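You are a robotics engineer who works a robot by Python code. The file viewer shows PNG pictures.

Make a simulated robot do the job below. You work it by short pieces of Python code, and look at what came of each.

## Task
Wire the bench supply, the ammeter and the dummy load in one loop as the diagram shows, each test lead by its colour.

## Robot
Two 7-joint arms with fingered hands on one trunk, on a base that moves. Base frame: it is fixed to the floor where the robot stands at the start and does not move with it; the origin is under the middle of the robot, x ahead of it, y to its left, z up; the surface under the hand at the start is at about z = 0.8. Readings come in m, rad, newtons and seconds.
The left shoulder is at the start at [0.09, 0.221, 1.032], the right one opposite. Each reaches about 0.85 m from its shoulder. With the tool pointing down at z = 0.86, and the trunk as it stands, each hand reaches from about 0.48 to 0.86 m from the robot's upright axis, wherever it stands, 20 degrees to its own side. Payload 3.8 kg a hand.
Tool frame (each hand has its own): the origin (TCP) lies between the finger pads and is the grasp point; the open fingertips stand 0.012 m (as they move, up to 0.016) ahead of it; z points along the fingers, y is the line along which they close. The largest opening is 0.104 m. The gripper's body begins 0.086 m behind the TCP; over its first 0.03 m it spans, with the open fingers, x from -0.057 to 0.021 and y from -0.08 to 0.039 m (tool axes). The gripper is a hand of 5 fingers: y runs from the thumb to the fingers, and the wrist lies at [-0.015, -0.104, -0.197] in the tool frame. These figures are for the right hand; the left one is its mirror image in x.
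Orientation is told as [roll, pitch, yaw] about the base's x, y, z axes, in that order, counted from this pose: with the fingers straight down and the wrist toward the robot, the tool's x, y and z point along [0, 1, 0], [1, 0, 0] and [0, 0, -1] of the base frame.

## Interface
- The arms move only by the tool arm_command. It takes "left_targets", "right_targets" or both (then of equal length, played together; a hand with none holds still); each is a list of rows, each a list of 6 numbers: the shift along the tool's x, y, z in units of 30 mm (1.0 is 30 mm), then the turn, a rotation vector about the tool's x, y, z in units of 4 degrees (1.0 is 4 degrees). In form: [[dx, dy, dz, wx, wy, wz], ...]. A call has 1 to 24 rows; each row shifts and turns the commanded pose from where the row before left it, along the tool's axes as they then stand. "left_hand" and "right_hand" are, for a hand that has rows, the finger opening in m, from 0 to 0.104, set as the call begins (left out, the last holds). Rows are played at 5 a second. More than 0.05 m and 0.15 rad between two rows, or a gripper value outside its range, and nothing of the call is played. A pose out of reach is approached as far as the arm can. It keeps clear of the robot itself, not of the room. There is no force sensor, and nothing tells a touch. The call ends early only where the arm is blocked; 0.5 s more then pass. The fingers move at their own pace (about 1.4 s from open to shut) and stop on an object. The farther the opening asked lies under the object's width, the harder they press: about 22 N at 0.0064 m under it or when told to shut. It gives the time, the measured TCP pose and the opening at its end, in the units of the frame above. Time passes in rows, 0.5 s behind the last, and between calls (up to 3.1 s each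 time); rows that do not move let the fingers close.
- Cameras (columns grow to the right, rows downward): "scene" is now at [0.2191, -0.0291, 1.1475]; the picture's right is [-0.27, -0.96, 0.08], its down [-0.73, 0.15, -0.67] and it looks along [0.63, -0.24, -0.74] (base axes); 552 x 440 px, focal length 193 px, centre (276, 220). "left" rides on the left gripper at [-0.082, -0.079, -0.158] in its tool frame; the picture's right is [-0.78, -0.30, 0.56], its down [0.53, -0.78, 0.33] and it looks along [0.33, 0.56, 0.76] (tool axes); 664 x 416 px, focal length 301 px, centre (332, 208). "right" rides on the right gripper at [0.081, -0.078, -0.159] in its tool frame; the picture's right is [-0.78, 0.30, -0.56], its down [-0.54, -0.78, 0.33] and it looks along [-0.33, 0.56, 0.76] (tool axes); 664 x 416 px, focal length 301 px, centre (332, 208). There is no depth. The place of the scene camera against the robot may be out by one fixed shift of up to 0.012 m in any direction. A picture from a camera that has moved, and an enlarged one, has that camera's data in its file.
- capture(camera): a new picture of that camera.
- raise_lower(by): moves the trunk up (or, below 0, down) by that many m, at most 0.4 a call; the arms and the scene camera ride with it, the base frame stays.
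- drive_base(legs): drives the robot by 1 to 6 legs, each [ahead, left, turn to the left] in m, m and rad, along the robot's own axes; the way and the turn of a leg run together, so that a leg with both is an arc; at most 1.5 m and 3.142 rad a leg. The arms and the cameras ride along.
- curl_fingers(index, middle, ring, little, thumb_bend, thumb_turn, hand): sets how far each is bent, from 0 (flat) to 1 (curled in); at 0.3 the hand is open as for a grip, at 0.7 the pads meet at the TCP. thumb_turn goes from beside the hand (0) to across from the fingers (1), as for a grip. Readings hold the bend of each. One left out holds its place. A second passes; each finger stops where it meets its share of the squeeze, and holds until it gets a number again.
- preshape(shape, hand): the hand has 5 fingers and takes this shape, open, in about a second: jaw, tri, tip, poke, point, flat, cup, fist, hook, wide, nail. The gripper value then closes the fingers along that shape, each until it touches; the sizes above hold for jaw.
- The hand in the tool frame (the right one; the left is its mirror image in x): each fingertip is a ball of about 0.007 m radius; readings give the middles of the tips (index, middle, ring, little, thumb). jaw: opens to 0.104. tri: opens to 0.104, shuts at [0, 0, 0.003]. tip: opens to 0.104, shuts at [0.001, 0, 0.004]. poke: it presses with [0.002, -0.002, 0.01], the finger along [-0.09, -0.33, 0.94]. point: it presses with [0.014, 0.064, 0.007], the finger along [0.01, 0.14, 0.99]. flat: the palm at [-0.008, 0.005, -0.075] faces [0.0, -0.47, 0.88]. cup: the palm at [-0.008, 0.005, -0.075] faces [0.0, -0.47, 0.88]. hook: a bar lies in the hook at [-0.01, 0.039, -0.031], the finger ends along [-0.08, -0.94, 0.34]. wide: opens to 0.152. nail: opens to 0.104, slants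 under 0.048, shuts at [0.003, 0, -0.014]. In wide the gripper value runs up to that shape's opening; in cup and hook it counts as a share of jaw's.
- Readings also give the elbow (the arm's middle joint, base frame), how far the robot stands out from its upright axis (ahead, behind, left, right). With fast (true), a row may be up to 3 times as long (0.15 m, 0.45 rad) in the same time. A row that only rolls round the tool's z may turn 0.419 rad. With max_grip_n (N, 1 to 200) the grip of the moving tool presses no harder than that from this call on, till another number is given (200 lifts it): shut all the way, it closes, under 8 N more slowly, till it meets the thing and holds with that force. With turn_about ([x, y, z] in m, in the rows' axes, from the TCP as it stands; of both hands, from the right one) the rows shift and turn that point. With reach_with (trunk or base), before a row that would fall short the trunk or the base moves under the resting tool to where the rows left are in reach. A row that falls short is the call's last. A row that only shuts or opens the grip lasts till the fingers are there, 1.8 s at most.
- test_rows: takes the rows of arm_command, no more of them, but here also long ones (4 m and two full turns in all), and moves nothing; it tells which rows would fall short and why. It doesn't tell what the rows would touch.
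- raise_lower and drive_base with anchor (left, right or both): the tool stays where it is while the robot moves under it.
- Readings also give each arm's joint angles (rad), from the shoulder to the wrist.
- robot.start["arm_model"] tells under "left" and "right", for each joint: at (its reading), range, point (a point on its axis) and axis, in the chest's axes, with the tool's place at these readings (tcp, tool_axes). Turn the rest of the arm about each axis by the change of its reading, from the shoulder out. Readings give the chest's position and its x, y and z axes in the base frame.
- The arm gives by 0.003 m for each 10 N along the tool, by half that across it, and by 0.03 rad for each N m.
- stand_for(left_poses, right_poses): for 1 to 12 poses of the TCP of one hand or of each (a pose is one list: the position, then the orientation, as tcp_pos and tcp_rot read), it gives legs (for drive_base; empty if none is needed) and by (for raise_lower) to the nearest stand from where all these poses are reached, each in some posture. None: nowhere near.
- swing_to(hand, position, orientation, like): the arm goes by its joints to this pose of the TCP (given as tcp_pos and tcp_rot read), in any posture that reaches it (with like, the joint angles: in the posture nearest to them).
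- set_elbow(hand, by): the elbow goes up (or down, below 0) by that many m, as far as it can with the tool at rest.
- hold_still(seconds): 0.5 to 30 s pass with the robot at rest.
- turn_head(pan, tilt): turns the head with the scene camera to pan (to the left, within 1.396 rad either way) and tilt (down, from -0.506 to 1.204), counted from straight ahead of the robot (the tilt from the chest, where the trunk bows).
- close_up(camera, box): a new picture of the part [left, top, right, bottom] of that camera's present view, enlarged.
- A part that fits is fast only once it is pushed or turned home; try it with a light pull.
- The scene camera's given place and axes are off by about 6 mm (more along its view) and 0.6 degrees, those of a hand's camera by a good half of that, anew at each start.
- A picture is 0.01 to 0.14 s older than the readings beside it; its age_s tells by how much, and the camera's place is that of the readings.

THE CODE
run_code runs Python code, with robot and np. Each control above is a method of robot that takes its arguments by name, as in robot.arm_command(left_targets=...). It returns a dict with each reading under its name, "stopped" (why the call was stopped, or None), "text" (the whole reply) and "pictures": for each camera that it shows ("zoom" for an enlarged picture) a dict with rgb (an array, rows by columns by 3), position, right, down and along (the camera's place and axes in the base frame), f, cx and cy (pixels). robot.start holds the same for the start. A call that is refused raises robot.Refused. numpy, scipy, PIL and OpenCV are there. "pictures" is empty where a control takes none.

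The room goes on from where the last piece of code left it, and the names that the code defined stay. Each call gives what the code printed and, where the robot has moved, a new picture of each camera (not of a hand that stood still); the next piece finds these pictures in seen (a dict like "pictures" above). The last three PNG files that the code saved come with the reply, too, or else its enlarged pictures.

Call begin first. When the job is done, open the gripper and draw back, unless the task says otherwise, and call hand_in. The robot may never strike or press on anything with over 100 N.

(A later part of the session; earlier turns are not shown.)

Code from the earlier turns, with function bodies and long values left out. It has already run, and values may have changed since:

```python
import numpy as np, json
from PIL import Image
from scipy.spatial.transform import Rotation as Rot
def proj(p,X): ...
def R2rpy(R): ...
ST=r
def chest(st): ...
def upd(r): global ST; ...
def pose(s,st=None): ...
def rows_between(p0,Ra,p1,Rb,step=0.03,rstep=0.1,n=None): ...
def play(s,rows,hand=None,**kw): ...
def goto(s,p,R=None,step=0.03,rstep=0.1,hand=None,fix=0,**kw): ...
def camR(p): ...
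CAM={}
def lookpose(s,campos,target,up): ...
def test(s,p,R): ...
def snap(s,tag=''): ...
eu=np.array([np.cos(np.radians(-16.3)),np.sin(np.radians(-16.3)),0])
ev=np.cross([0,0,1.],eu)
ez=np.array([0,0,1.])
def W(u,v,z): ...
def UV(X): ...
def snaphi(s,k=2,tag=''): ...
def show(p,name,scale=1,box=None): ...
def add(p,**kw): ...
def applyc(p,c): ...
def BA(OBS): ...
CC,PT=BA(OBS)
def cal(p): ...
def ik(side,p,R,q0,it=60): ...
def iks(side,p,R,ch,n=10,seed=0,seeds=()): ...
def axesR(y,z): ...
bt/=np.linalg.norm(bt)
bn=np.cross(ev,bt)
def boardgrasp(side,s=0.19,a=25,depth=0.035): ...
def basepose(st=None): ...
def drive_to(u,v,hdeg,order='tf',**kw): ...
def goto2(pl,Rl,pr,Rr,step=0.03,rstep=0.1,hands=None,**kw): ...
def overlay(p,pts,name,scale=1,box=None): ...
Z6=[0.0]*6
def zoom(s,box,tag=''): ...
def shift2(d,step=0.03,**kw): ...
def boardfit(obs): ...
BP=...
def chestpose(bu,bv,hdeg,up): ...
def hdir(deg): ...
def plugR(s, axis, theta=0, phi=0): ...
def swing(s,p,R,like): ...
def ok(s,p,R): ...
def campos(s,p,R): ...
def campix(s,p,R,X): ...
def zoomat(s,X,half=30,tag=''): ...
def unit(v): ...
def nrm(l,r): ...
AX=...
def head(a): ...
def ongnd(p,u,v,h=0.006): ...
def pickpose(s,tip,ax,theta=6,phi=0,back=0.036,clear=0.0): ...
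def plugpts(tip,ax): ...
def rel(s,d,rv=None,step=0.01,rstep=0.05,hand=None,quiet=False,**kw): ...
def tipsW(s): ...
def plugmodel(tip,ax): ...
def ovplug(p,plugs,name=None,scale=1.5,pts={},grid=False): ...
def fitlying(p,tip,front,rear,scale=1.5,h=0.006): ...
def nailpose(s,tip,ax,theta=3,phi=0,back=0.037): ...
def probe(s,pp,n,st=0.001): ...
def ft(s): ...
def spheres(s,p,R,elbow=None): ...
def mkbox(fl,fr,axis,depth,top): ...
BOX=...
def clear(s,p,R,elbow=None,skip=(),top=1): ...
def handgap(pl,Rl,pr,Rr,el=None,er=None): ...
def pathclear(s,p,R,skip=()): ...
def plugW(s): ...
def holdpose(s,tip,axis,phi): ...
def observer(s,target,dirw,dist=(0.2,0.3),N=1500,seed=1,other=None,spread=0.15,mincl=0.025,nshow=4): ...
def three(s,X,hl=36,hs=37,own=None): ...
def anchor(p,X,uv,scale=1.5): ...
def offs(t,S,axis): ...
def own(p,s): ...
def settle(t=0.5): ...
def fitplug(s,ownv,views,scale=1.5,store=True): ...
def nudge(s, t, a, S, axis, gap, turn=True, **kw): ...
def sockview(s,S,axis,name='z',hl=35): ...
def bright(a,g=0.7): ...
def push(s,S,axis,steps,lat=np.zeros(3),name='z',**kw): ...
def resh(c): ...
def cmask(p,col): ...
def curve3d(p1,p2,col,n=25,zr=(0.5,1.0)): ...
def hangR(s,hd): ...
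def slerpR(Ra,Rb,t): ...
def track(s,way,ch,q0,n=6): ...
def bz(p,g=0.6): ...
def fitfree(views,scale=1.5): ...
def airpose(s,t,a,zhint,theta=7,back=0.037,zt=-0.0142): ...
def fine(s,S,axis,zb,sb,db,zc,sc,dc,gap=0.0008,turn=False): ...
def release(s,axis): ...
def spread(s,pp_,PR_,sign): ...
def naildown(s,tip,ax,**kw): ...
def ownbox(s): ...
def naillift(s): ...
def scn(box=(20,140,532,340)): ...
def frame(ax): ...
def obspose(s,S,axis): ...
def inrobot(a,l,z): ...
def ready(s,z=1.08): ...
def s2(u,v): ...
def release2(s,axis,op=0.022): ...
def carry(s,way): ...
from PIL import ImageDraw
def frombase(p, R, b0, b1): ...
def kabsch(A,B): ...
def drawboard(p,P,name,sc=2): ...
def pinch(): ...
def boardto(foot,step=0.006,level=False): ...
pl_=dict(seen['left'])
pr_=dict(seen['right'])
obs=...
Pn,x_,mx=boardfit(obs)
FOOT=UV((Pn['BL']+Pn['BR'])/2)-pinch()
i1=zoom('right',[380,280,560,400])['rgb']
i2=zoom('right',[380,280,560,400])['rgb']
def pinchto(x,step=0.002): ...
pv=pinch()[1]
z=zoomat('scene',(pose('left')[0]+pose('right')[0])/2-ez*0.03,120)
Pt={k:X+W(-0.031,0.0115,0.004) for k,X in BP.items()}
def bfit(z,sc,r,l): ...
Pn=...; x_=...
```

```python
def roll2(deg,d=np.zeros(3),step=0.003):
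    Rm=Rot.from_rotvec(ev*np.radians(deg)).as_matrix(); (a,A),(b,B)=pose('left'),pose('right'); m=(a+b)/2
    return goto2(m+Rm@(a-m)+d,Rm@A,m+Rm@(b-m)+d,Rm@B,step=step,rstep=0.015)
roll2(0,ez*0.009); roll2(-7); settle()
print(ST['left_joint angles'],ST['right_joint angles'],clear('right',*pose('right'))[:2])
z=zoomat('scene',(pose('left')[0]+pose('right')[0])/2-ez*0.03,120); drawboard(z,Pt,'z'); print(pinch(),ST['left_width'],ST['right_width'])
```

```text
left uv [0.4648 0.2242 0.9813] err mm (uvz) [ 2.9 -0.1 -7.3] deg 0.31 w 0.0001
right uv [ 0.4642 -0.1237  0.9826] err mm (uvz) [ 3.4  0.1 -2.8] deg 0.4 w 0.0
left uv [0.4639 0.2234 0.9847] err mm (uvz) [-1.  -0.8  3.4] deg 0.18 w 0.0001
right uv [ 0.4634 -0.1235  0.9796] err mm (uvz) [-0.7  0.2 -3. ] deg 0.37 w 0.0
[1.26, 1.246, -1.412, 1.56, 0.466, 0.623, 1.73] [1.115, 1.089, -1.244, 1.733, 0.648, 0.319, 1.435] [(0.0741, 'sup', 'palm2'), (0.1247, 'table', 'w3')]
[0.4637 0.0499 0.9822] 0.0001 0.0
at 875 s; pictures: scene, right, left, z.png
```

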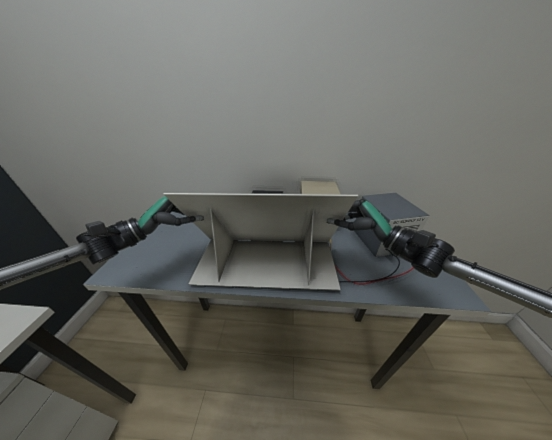

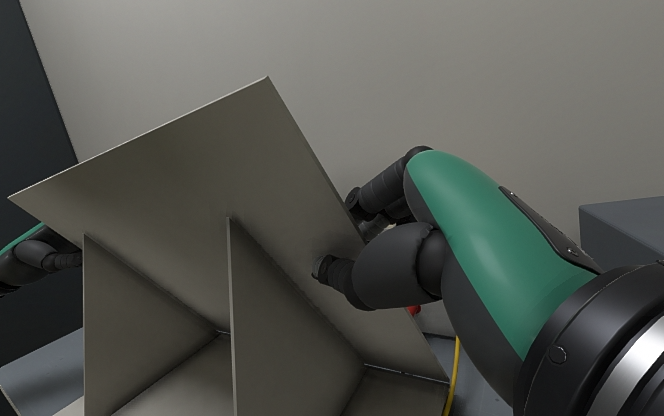

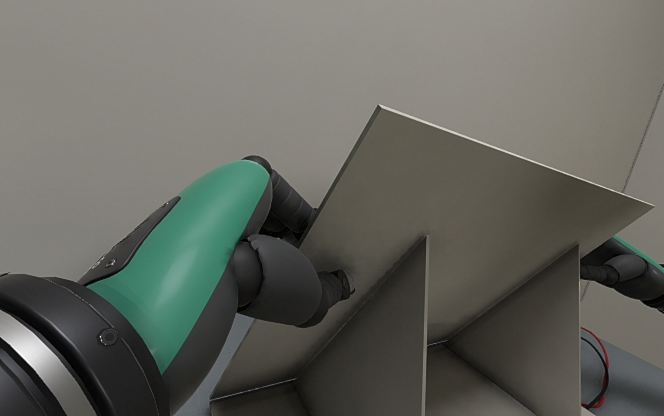

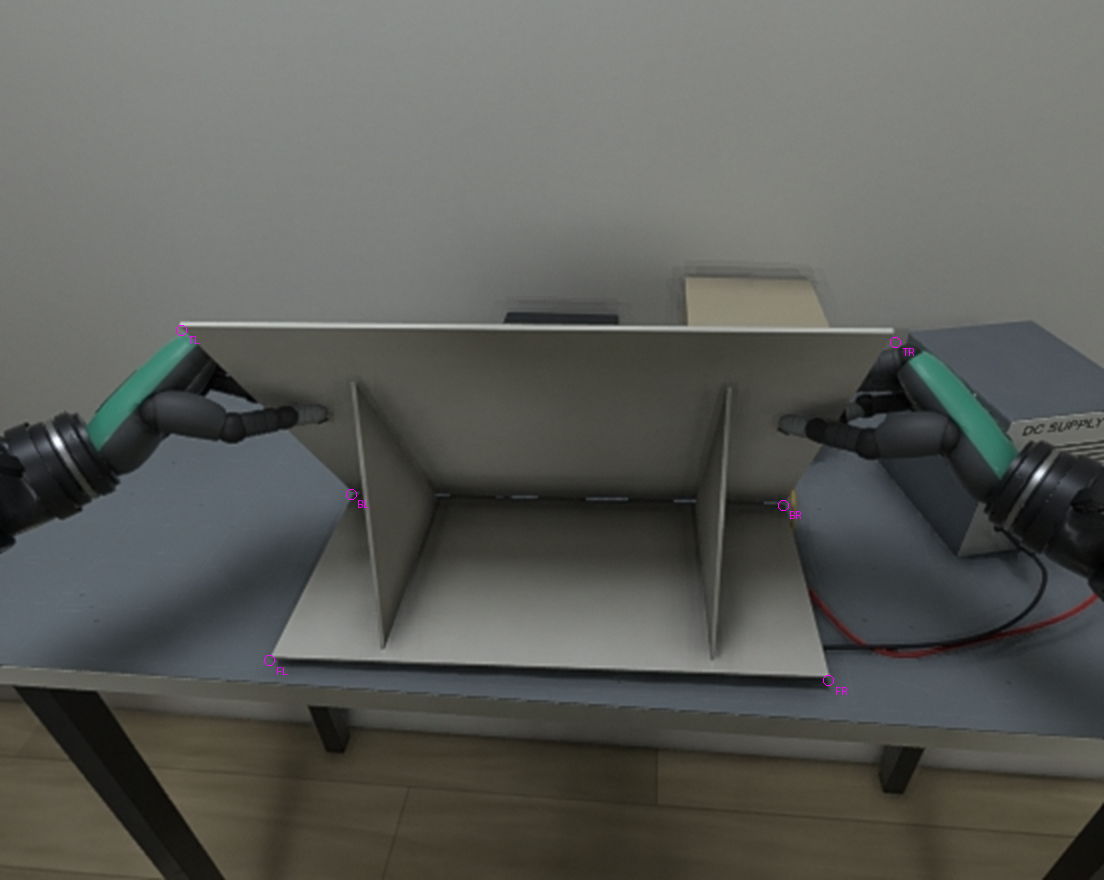

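```python
Pn,x_=bfit(z,{'TL':(180,323),'TR':(894,330),'FL':(270,657),'FR':(828,677),'BL':(351,493),'BR':(786,503)},{'TR':(268,76),'TL':(8,197),'BR':(447,383)},{'TL':(379,105),'TR':(656,207),'BL':(209,399)})
sh=UV((Pn['BL']+Pn['BR'])/2-(BP['BL']+BP['BR'])/2); print(sh)
du=-0.027-sh[0]
roll2(0,eu*du,step=0.002); print(pinch())
zt=pinch()[2]-(sh[2]-0.0025)
pinchto([pinch()[0],pinch()[1],zt]); settle()
z=zoomat('scene',(pose('left')[0]+pose('right')[0])/2-ez*0.03,120); drawboard(z,Pt,'z'); print(pinch(),zt)
```

```text
{'TL': array([0.4103, 0.2652, 1.0747]), 'TR': array([ 0.4075, -0.1548,  1.0787]), 'BL': array([0.5574, 0.2615, 0.8133]), 'BR': array([ 0.5546, -0.1584,  0.8172]), 'FL': array([0.3654, 0.2628, 0.8155]), 'FR': array([ 0.3626, -0.1571,  0.8195])} res 1.9329347766092155 rot [-0.539   0.9802 -0.388 ]
shift mm {'TL': [-27.0, 14.0, 9.0], 'TR': [-30.0, 15.0, 13.0], 'BL': [-32.0, 11.0, 6.0], 'BR': [-34.0, 11.0, 10.0], 'FL': [-32.0, 12.0, 10.0], 'FR': [-34.0, 12.0, 14.0]}
[-0.033   0.011   0.0082]
left uv [0.47   0.2244 0.9836] err mm (uvz) [ 0.3  1.1 -1.1] deg 0.33 w 0.0001
right uv [ 0.4695 -0.1246  0.9804] err mm (uvz) [-0.2 -1.1  0.8] deg 0.56 w 0.0
[0.4697 0.0499 0.982 ]
left uv [0.4698 0.2246 0.9801] err mm (uvz) [-0.2  0.1  2.2] deg 0.26 w 0.0001
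right uv [ 0.469  -0.1251  0.9759] err mm (uvz) [-0.5 -0.5  1.2] deg 0.0 w 0.0
[0.4694 0.0496 0.9779] 0.9762500935956334
at 878 s; pictures: scene, right, left, z.png
```

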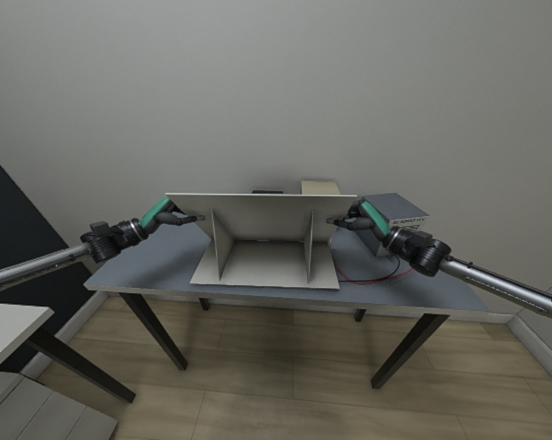

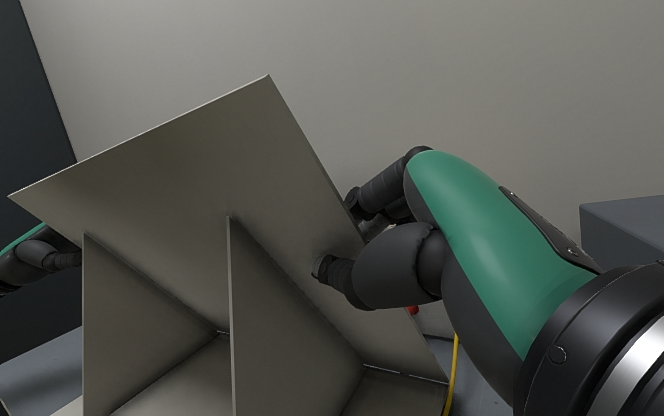

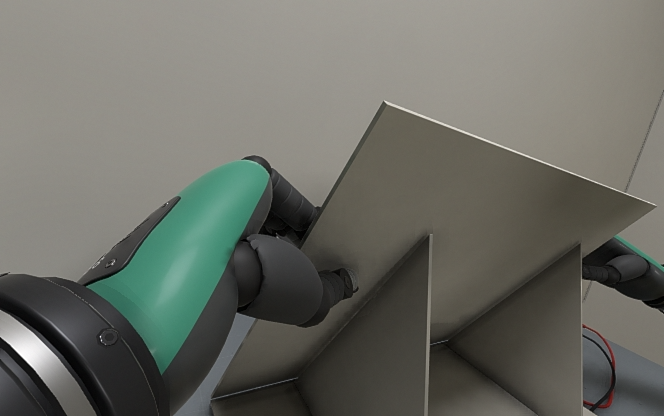

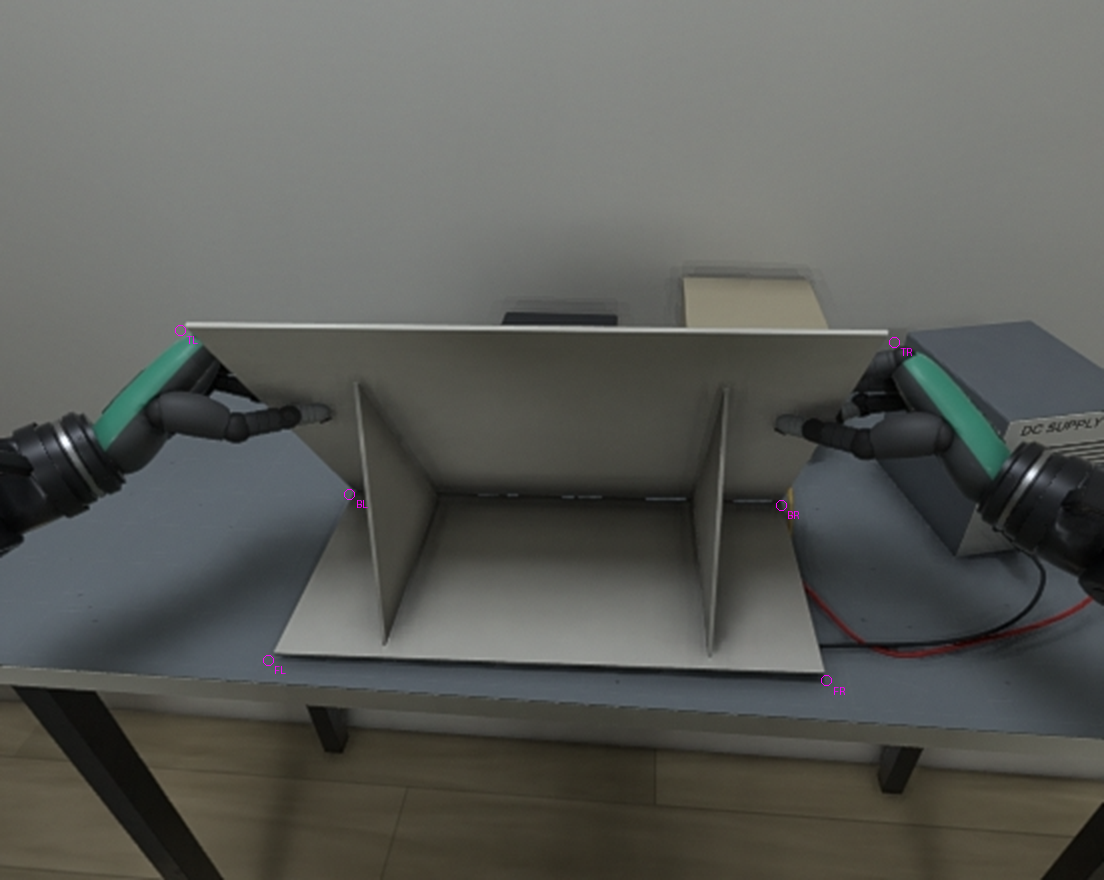

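```python
roll2(-1.0,-ez*0.003,step=0.0015); print(pinch())
r=upd(robot.arm_command(left_targets=[Z6]*5,right_targets=[Z6]*5,left_hand=0.015,right_hand=0.015))
r=upd(robot.arm_command(left_targets=[Z6]*6,right_targets=[Z6]*6,left_hand=0.05,right_hand=0.05))
print(r['left_width'],r['right_width'])
z=zoomat('scene',(pose('left')[0]+pose('right')[0])/2-ez*0.03,120); drawboard(z,Pt,'z')
```

```text
left uv [0.4716 0.2223 0.9768] err mm (uvz) [ 1.8 -2.2 -0.2] deg 0.21 w 0.0001
right uv [ 0.469  -0.1239  0.9746] err mm (uvz) [0.  1.3 1.7] deg 0.21 w 0.0005
[0.4703 0.0492 0.9757]
0.0478 0.0479
at 883 s; pictures: scene, right, left, z.png
```

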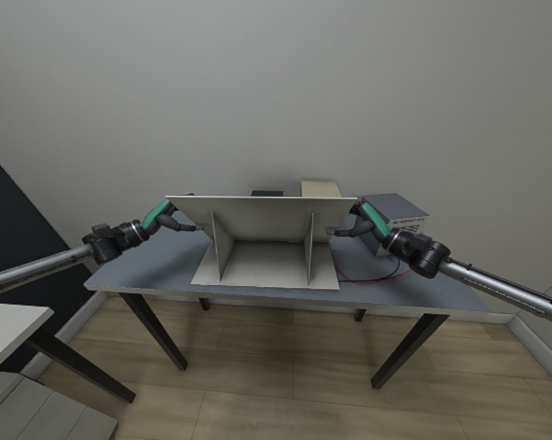

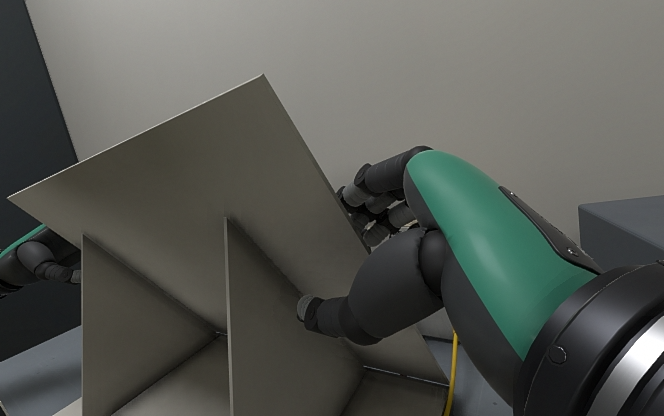

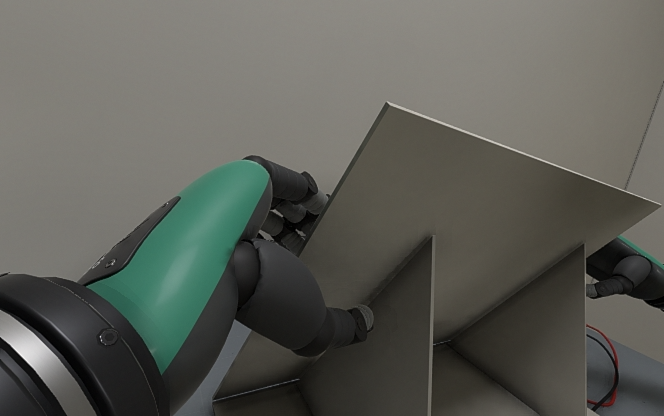

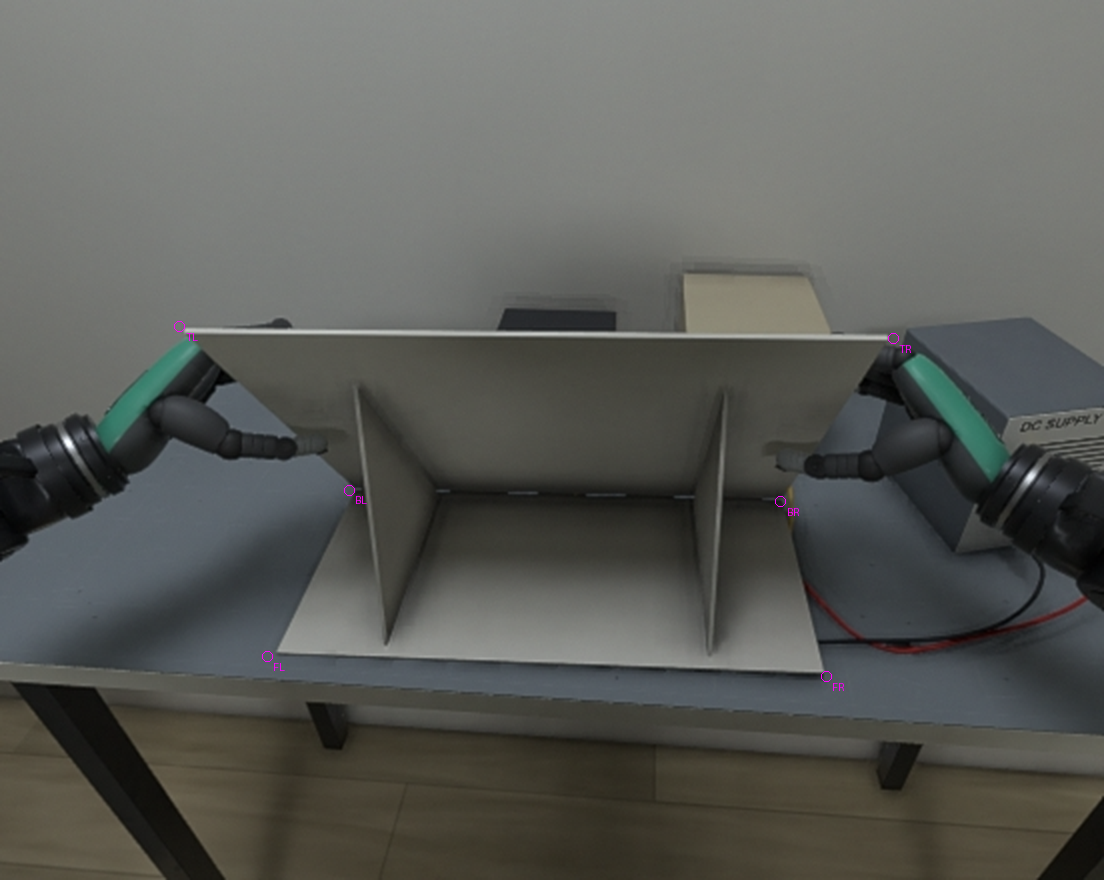

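```python
(a,A),(b,B)=pose('left'),pose('right')
pa,pb=a-A[:,2]*0.085+ez*0.005,b-B[:,2]*0.085+ez*0.005
print(pathclear('right',pb,B),pathclear('left',pa,A))
goto2(pa,A,pb,B,step=0.008)
goto2(pa+ez*0.04+ev*0.02,A,pb+ez*0.04-ev*0.02,B,step=0.015); settle()
z=zoomat('scene',W(0.46,0.05,0.94),120); drawboard(z,{},'z')
```

```text
((0.0533, 'sup', 'litMCP'), (0.356, 'idx', 'idx')) ((0.1226, 'table', 'w3'), (0.356, 'idx', 'idx'))
left uv [0.4503 0.3028 1.0092] err mm (uvz) [-0.4  3.  -0.8] deg 0.0 w 0.0478
right uv [ 0.4473 -0.2001  1.006 ] err mm (uvz) [2.7 1.5 0.2] deg 0.0 w 0.0477
left uv [0.4506 0.3183 1.0498] err mm (uvz) [-0.2 -1.5 -0.2] deg 0.0 w 0.0478
right uv [ 0.4446 -0.2239  1.0466] err mm (uvz) [-0.1 -2.3  0.8] deg 0.0 w 0.0477
at 888 s; pictures: scene, right, left, z.png
```

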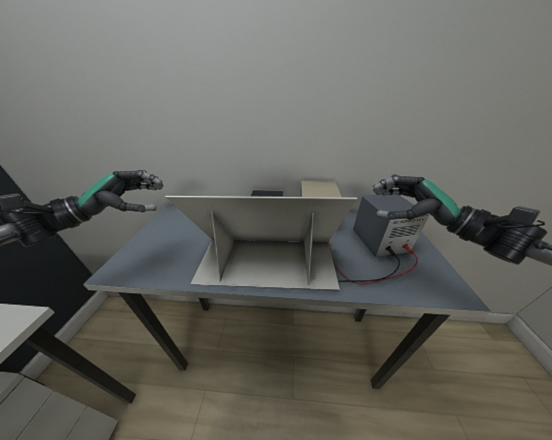

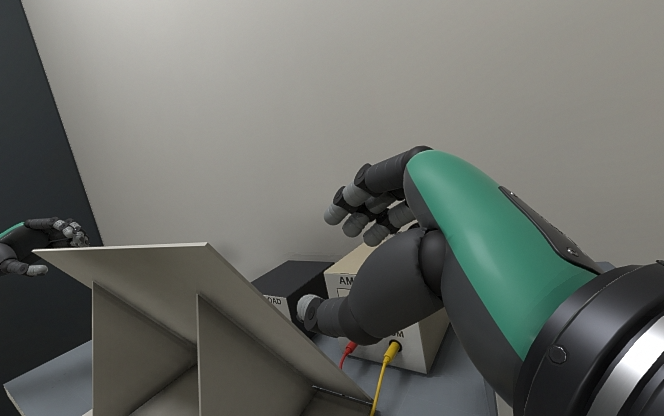

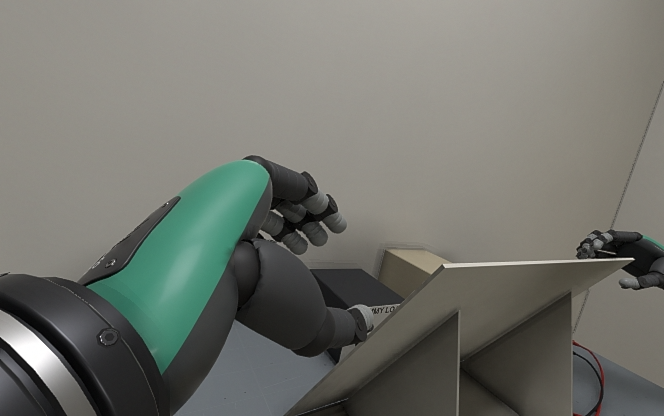

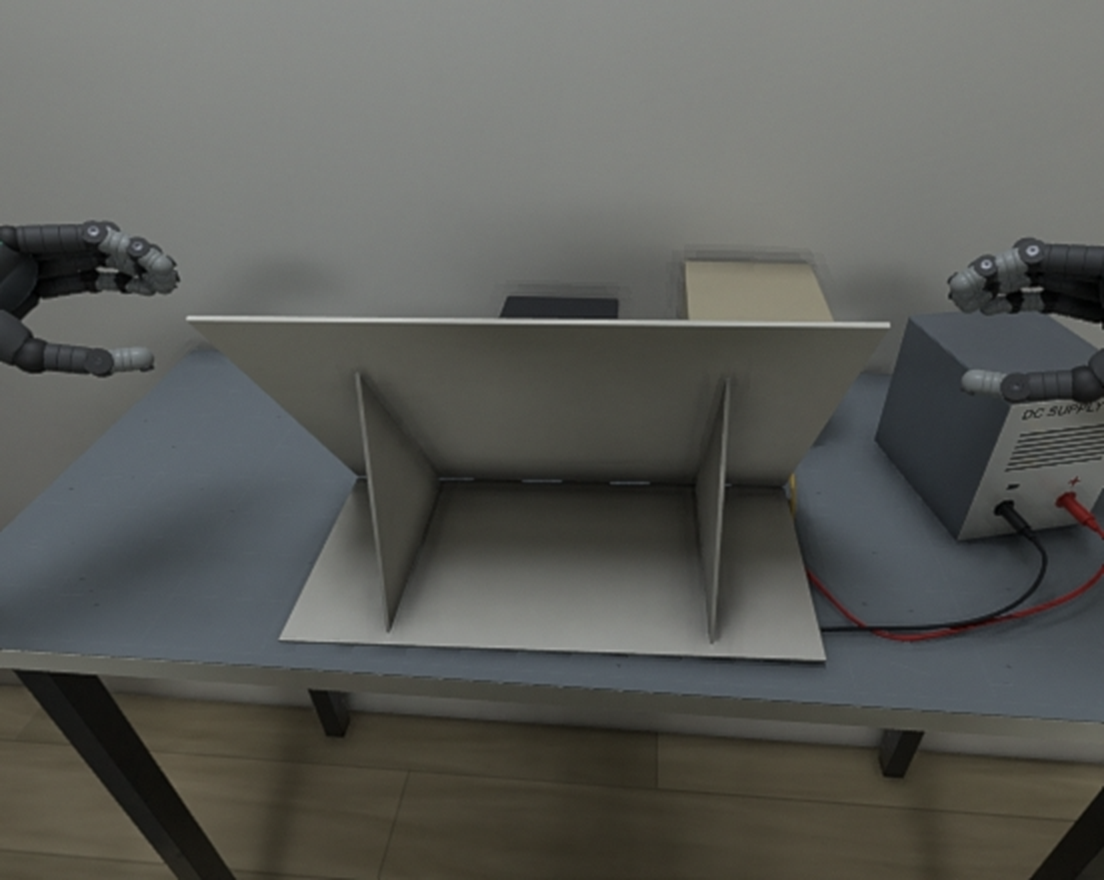

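```python
Pn,x_=bfit(z,{'TL':(186,317),'TR':(890,325),'FL':(279,639),'FR':(825,660),'BL':(357,476),'BR':(786,487)},{'TR':(206,242),'TL':(32,251),'BR':(374,403)},{'TL':(443,264),'TR':(635,259)})
zfinal=z
Rb=Rot.from_rotvec(x_[3:]).as_matrix()
BOX['board']=(np.mean([Pn[k] for k in ('TL','TR','BL','BR')],0),Rb@np.array([bt,ev,bn]).T,np.array([0.152,0.212,0.004]))
BOX['bplate']=(np.mean([Pn[k] for k in ('FL','FR','BL','BR')],0)+ez*0.05,Rb@np.array([eu,ev,ez]).T,np.array([0.097,0.212,0.055]))
print('left'); oL=observer('left',(PT['Lm']+PT['Lp'])/2-eu*0.02,W(-0.12,0.55,0.8),dist=(0.25,0.36),N=2500,spread=0.08,mincl=0.04)
print('right'); oR=observer('right',(PT['A']+PT['COM'])/2-eu*0.02,W(-0.2,-0.35,0.9),dist=(0.26,0.38),N=2500,spread=0.08,mincl=0.04)
print(ST['left_joint angles'],ST['right_joint angles'])
```

```text
{'TL': array([0.4123, 0.2649, 1.0663]), 'TR': array([ 0.4075, -0.155 ,  1.0718]), 'BL': array([0.5657, 0.2596, 0.8086]), 'BR': array([ 0.5609, -0.1603,  0.814 ]), 'FL': array([0.3737, 0.2618, 0.8062]), 'FR': array([ 0.3689, -0.1582,  0.8116])} res 1.791448744864681 rot [-0.7426 -0.4203 -0.6494]
shift mm {'TL': [-25.0, 14.0, 0.0], 'TR': [-30.0, 14.0, 6.0], 'BL': [-23.0, 9.0, 2.0], 'BR': [-28.0, 9.0, 7.0], 'FL': [-23.0, 11.0, 0.0], 'FR': [-28.0, 11.0, 6.0]}
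left
1.12 [0.5664 0.0567 1.0399] [ 1.8  0.4 -1.4  0.8 -0.9  1.4  0. ] cam [0.5549 0.2423 1.1001] (np.float64(498.0), np.float64(101.0)) 0.276
1.2 [0.614  0.0735 1.0112] [ 1.7  0.4 -1.4  0.9 -1.3  1.1  0.4] cam [0.5375 0.2353 1.0899] (np.float64(398.0), np.float64(103.0)) 0.279
1.27 [0.6325 0.104  1.0087] [ 1.8  0.4 -1.5  0.9 -1.4  1.   0.6] cam [0.526  0.2443 1.0936] (np.float64(357.0), np.float64(106.0)) 0.299
right
1.11 [ 0.6183 -0.1037  1.0757] [ 1.6  0.7 -1.3  1.3  1.5 -0.8  2.6] cam [ 0.5585 -0.2628  1.1736] (np.float64(456.0), np.float64(99.0)) 0.436
1.12 [ 0.6556 -0.1079  1.115 ] [ 1.5  0.6 -1.1  1.2  1.4 -0.5  2.6] cam [ 0.5635 -0.2722  1.1703] (np.float64(597.0), np.float64(88.0)) 0.446
1.16 [ 0.5853 -0.0799  1.0238] [ 1.6  0.6 -1.4  1.2  1.9 -0.8  2. ] cam [ 0.5776 -0.2358  1.1427] (np.float64(429.0), np.float64(104.0)) 0.416
1.21 [ 0.6079 -0.1071  1.0495] [ 1.1  0.  -0.1  1.3  0.4 -1.5  2.6] cam [ 0.5343 -0.2506  1.1613] (np.float64(389.0), np.float64(104.0)) 0.424
[1.365, 1.391, -1.384, 1.461, 0.279, 0.805, 2.025] [1.295, 1.354, -1.323, 1.754, 0.431, 0.487, 1.817]
at 888 s; pictures: none, as the robot has not moved
```

```python
z=zoomat('right',(PT['A']+PT['COM'])/2-eu*0.02,55); show(bright(z['rgb'],0.8),'za',1.5)
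p0,R0=pose('left'); tgt=(PT['Lm']+PT['Lp'])/2-eu*0.02; best=[]; rs=np.random.RandomState(0); c,C=chest(ST); q0=np.array(ST['left_joint angles'])
for k in range(6000):
    p=p0+W(rs.uniform(0.0,0.22),rs.uniform(0.0,0.12),rs.uniform(-0.12,0.05)); rv=rs.randn(3)*0.4; R=Rot.from_rotvec(rv).as_matrix()@R0
    u,v=campix('left',p,R,tgt); cp=UV(p+R@CAM['left'][0])
    if not(410<u<610 and 60<v<370) or cp[0]<0.50: continue
    if clear('left',p,R)[0][0]<0.06: continue
    q,err,mg,P=ik('left',C.T@(p-c),C.T@R,q0,30)
    if err>0.002 or mg<0.25 or clear('left',p,R,c+C@P[3])[0][0]<0.06: continue
    best.append((np.linalg.norm(rv)+np.linalg.norm(p-p0)*2,p,R,cp,(u,v),q))
best.sort(key=lambda x:x[0])
for x in best[:4]: print(round(x[0],2),UV(x[1]),x[3],x[4],np.round(x[5],2),pathclear('left',x[1],x[2]),test('left',x[1],x[2])[:22])
```

```text
1.07 [0.6209 0.3338 0.931 ] [0.5023 0.3882 1.0765] (np.float64(560.0), np.float64(362.0)) [ 1.68  0.77 -1.95  0.69  0.05  0.59  2.69] ((-0.0049, 'table', 'w3'), (0.413, 'thb', 'cam')) left hand would fall s
at 888 s; pictures: scene, za.png
```

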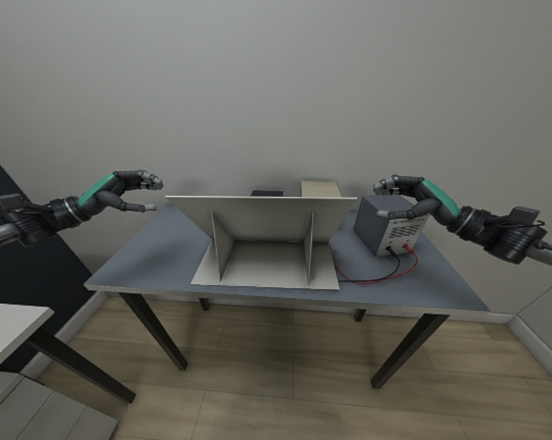

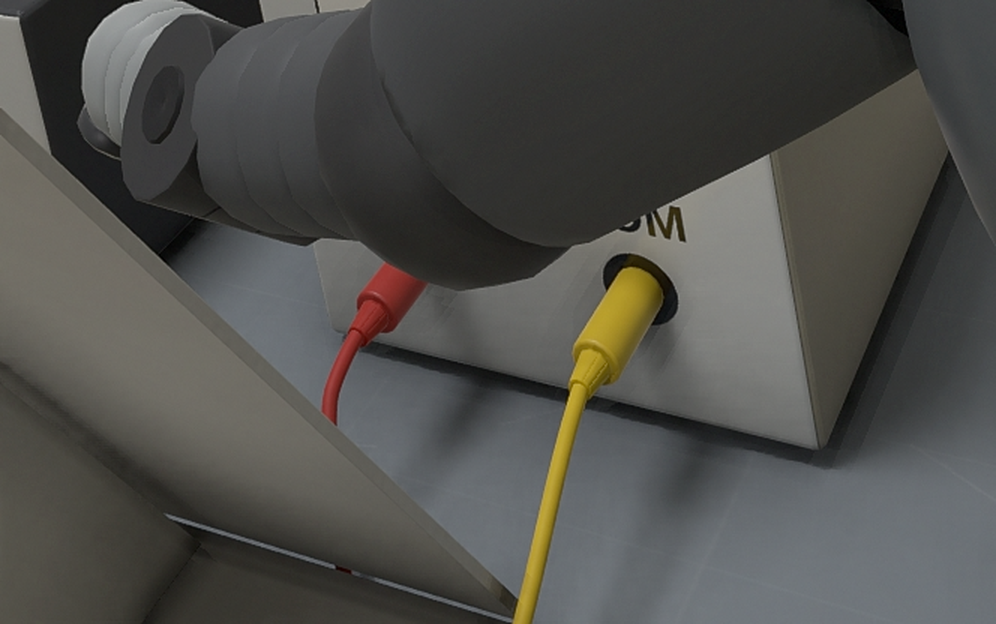

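```python
def fullclear(s,ways):
    c,C=chest(ST); q=np.array(ST[s+'_joint angles']); p0,Ra=pose(s); worst=(9,); mm=9
    for p,R in ways:
        rv=Rot.from_matrix(Ra.T@R).as_rotvec()
        for t in np.linspace(0.1,1,10):
            pt=p0+(p-p0)*t;Rt=Ra@Rot.from_rotvec(rv*t).as_matrix(); q,err,mg,P=ik(s,C.T@(pt-c),C.T@Rt,q,30)
            worst=min(worst,clear(s,pt,Rt,c+C@P[3])[0]); mm=min(mm,mg if err<0.003 else -1)
        p0,Ra=p,R
    return worst,round(mm,2),np.round(q,2)
for s,o in (('right',oR),('left',oL)):
    p0,R0=pose(s)
    for x in o[:4]:
        p,R=x[1],x[2]; w=[(p0+ez*0.10,R0),(p+ez*0.08,R),(p,R)]
        print(s,UV(p),fullclear(s,w),round(np.degrees(Rot.from_matrix(R0.T@R).magnitude())),{k:np.round(campix(s,p,R,PT[k]-eu*0.02)).tolist() for k in ('A','COM','Lp','Lm')})
```

```text
right [ 0.6183 -0.1037  1.0757] ((0.0353, 'board', 'thbIP'), -1, array([ 1.45, -0.4 ,  0.9 ,  1.18,  2.86,  1.51, -1.47])) 114 {'A': [447.0, 125.0], 'COM': [467.0, 69.0], 'Lp': [425.0, 221.0], 'Lm': [414.0, 247.0]}
right [ 0.6556 -0.1079  1.115 ] ((0.0353, 'board', 'thbIP'), -1, array([ 2.25, -0.4 ,  2.51,  1.19,  2.32,  0.92, -2.33])) 121 {'A': [578.0, 119.0], 'COM': [619.0, 51.0], 'Lp': [532.0, 227.0], 'Lm': [514.0, 254.0]}
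right [ 0.5853 -0.0799  1.0238] ((0.0324, 'board', 'fa'), -1, array([ 1.46, -0.4 ,  1.02,  1.08,  2.86,  1.64, -1.84])) 104 {'A': [411.0, 128.0], 'COM': [450.0, 75.0], 'Lp': [357.0, 220.0], 'Lm': [339.0, 243.0]}
right [ 0.6079 -0.1071  1.0495] ((0.0353, 'board', 'thbIP'), -1, array([ 1.24, -0.4 ,  0.52,  1.31,  2.86,  1.56, -0.99])) 119 {'A': [390.0, 130.0], 'COM': [388.0, 74.0], 'Lp': [405.0, 227.0], 'Lm': [405.0, 256.0]}
left [0.5664 0.0567 1.0399] ((-0.0319, 'bplate', 'cam'), -1, array([ 1.77,  0.39, -1.37,  0.77, -0.98,  1.39,  0.03])) 127 {'A': [416.0, 195.0], 'COM': [398.0, 210.0], 'Lp': [475.0, 122.0], 'Lm': [526.0, 74.0]}
left [0.614  0.0735 1.0112] ((-0.0319, 'bplate', 'cam'), -1, array([ 1.82, -0.04, -1.22,  0.03, -1.33,  1.33, -0.07])) 138 {'A': [316.0, 181.0], 'COM': [297.0, 194.0], 'Lp': [376.0, 119.0], 'Lm': [423.0, 83.0]}
left [0.6325 0.104  1.0087] ((-0.0319, 'bplate', 'cam'), -1, array([ 1.83, -0.04, -1.28,  0.03, -1.4 ,  1.24,  0.11])) 141 {'A': [269.0, 168.0], 'COM': [248.0, 179.0], 'Lp': [335.0, 118.0], 'Lm': [381.0, 92.0]}
at 888 s; pictures: none, as the robot has not moved
```

```python
(a,A),(b,B)=pose('left'),pose('right')
goto2(a+ez*0.04+ev*0.03,A,b+ez*0.04-ev*0.03,B,step=0.015)
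r=upd(robot.raise_lower(by=0.21)); print(r['stopped'],UV(pose('left')[0]),UV(pose('right')[0]),r['trunk travel left (down, up)'],UV(np.array(r['left_elbow'])),UV(np.array(r['right_elbow'])))
drive_to(0.02,-0.03,-0.3)
upd(robot.turn_head(pan=0.0,tilt=0.95)); settle()
print(UV(pose('left')[0]),UV(pose('right')[0]))
z1=zoomat('scene',(PT['Lm']+PT['Lp'])/2-eu*0.02,36.67); z2=zoomat('scene',(PT['A']+PT['COM'])/2-eu*0.02,36.67); z3=zoomat('scene',(PT['Sm']+PT['Sp'])/2-eu*0.02,36.67)
print(UV(z1['position']))
for n,z in (('z1',z1),('z2',z2),('z3',z3)):
    im=Image.fromarray(bright(z['rgb'],0.8)).resize((1104,880),Image.LANCZOS); dr=ImageDraw.Draw(im)
    for k in ('Lm','Lp','A','COM','Sm','Sp'):
        ax=AX['S'] if k[0]=='S' else AX['L']
        for dd_ in (0,0.028,0.037):
            u,v=proj(cal(z),PT[k]-ax*dd_)*2; dr.line([u+30,v,u+45,v],fill='cyan')
    im.save(n+'.png')
```

```text
left uv [0.4956 0.3003 1.0402] err mm (uvz) [ 45.2 -47.8 -49.4] deg 0.26 w 0.0478
right uv [ 0.4536 -0.2095  1.0918] err mm (uvz) [ 9.1 44.4  5.3] deg 0.11 w 0.0477
None [0.4946 0.3004 1.2489] [ 0.4552 -0.2074  1.302 ] [-0.417, 0.039] [0.0471 0.445  1.2779] [ 0.0117 -0.4864  1.3017]
base [ 0.0225 -0.0312 -0.0293]
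[0.6495 0.2785 1.2489] [ 0.607  -0.2315  1.3017]
[ 0.106  -0.0287  1.455 ]
at 897 s; pictures: scene, right, left, z1.png, z2.png, z3.png
```

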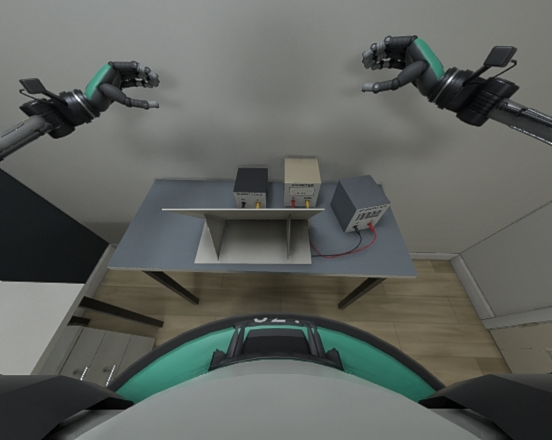

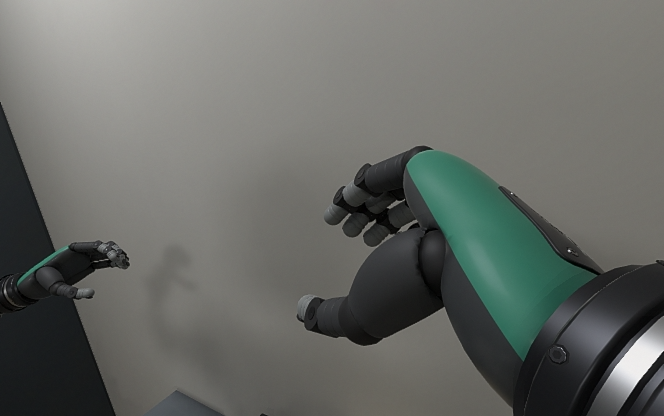

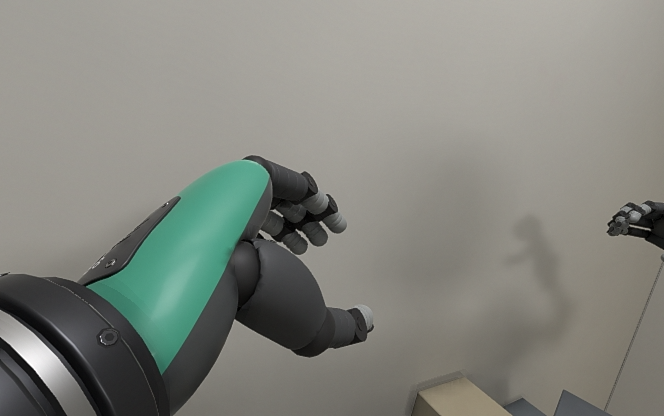

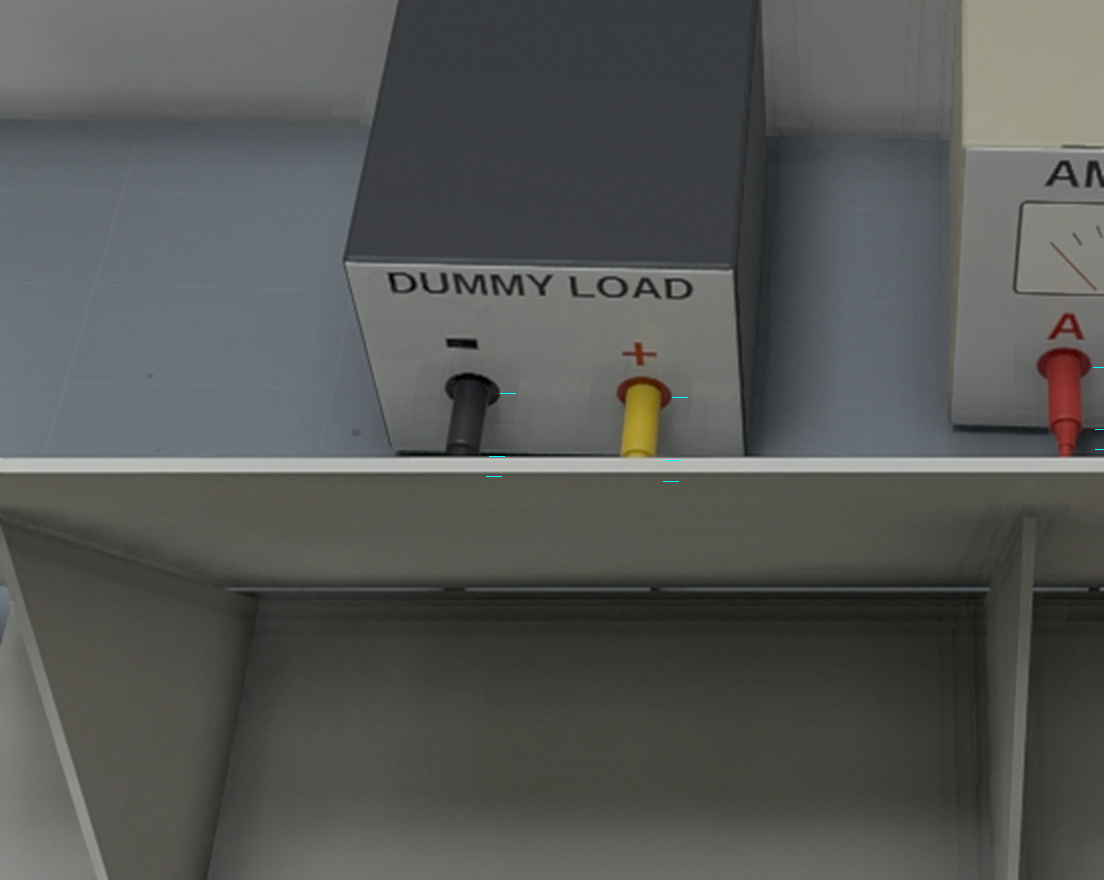

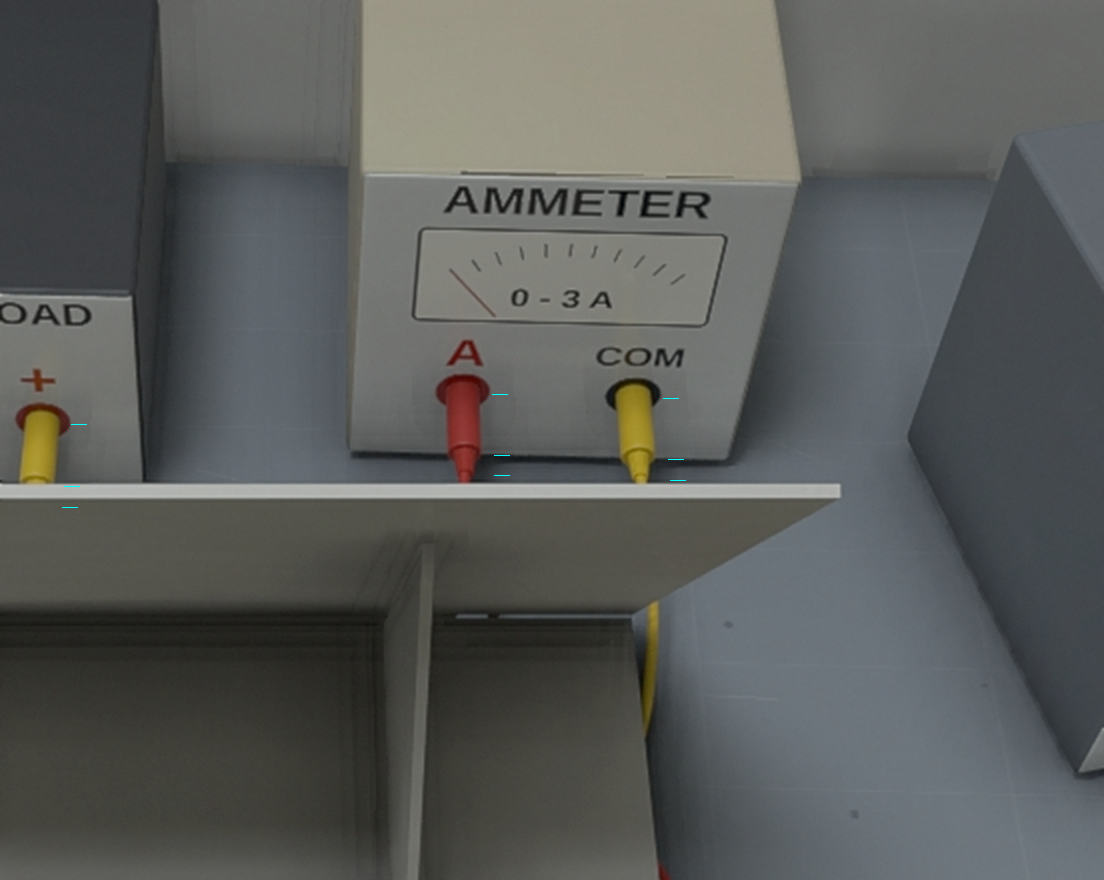

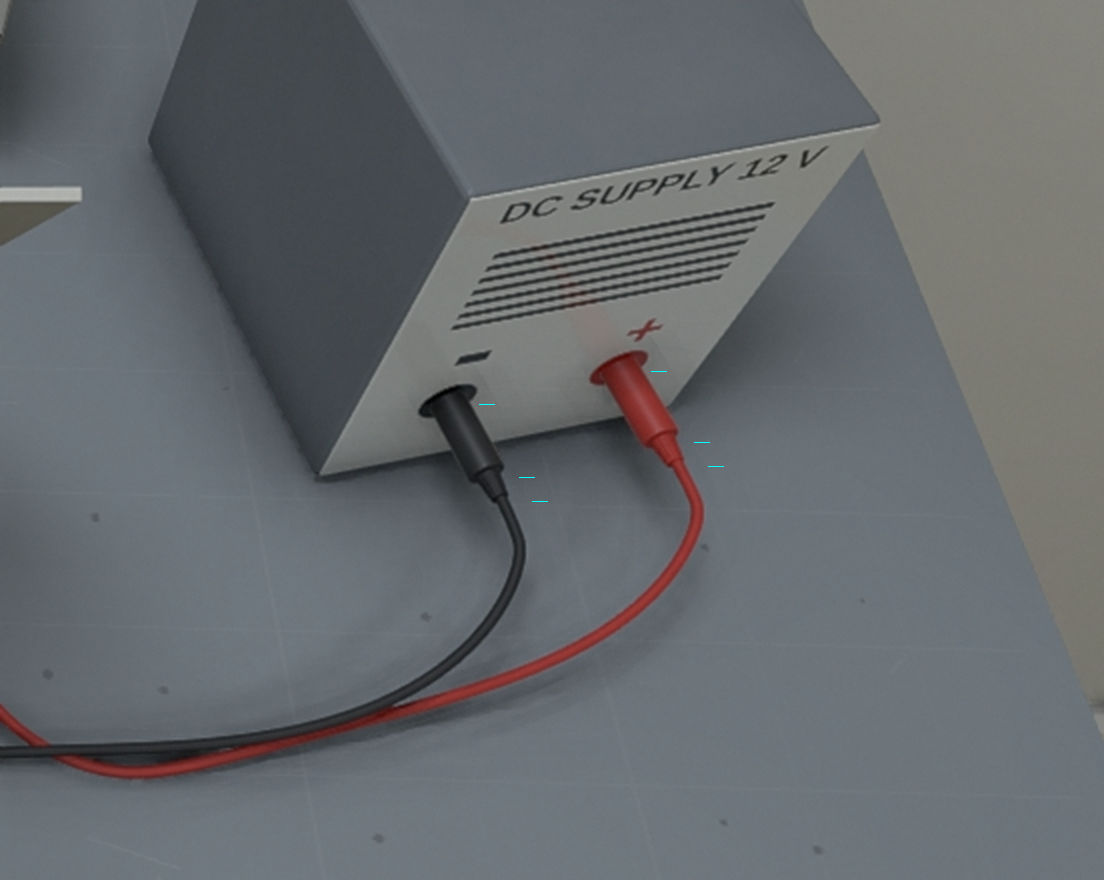

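```python
print('R0 now',R0)
R0=np.array([[0,1,0],[1,0,0],[0,0,-1.]])
for s in ('left','right'):
    p,R=pose(s); print(s,UV(p),np.round(UV(R[:,2]),2))
    # closest approach to the board on that move, with the restored frame
    e={'left':W(0.4956,0.3003,1.0402),'right':W(0.4536,-0.2095,1.0918)}[s]; st={'left':W(0.4506,0.3183,1.0498),'right':W(0.4446,-0.2239,1.0466)}[s]
    print('  clearance on the way',min(clear(s,st+(e-st)*t,R)[0] for t in np.linspace(0,1,6)), min(clear(s,e+ez*t,R)[0] for t in np.linspace(0,0.21,8)))
z=zoomat('scene',W(0.46,0.05,0.94),90); drawboard(z,Pn,'z')
```

```text
R0 now [[ 0.9486 -0.2212  0.2265]
 [ 0.2706  0.1953 -0.9427]
 [ 0.1643  0.9555  0.2451]]
left [0.6495 0.2785 1.2489] [ 0.25 -0.91 -0.33]
  clearance on the way (0.0462, 'board', 'thbIP') (0.0462, 'board', 'thbIP')
right [ 0.607  -0.2315  1.3017] [ 0.26  0.91 -0.33]
  clearance on the way (0.0618, 'board', 'thb') (0.0618, 'board', 'thb')
at 897 s; pictures: z.png
```

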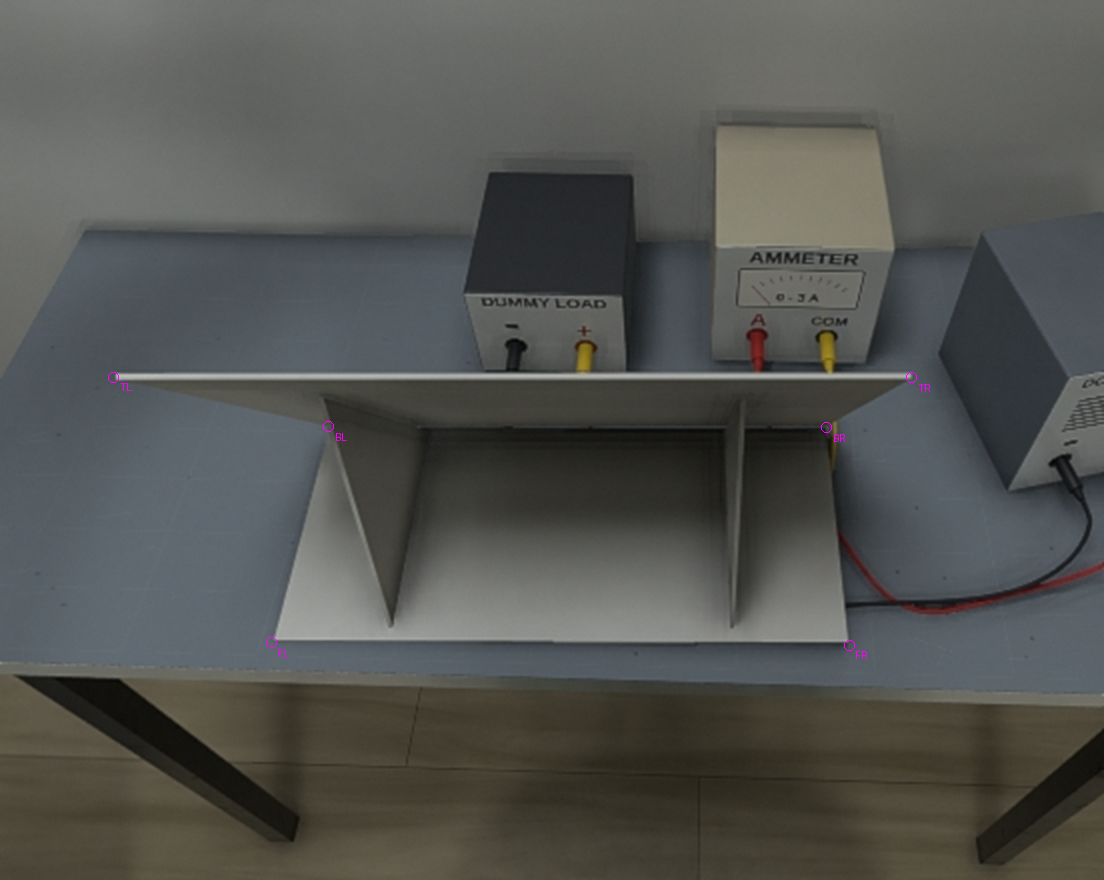

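```python
upd(robot.arm_command(left_targets=[Z6]*4,right_targets=[Z6]*4,left_hand=0.09,right_hand=0.09))
box=[222,180,342,276]
i1=zoom('scene',box)['rgb']
upd(robot.hold_still(seconds=15))
i2=zoom('scene',box)['rgb']
import cv2
g1,g2=[cv2.cvtColor(i,cv2.COLOR_RGB2GRAY).astype(np.float32) for i in (i1,i2)]
for nm,sl in (('devices',np.s_[10:125,40:500]),('board',np.s_[150:420,0:470])): print(nm,'shift px',np.round(cv2.phaseCorrelate(g1[sl],g2[sl])[0],2))
show(bright(np.hstack([i1,i2]),0.8),'z',1.4)
drive_to(-0.25,-0.03,0)
upd(robot.turn_head(pan=0.0,tilt=0.6)); settle()
print(UV(pose('left')[0]),UV(pose('right')[0]),ST['left_width'],ST['right_width'])
```

```text
devices shift px [ 0.   -0.01]
board shift px [-0.01 -0.02]
base [-0.2466 -0.0254 -0.1439]
[0.3814 0.2794 1.2492] [ 0.3395 -0.2297  1.3026] 0.0922 0.0931
at 917 s; pictures: scene, right, left, z.png
```

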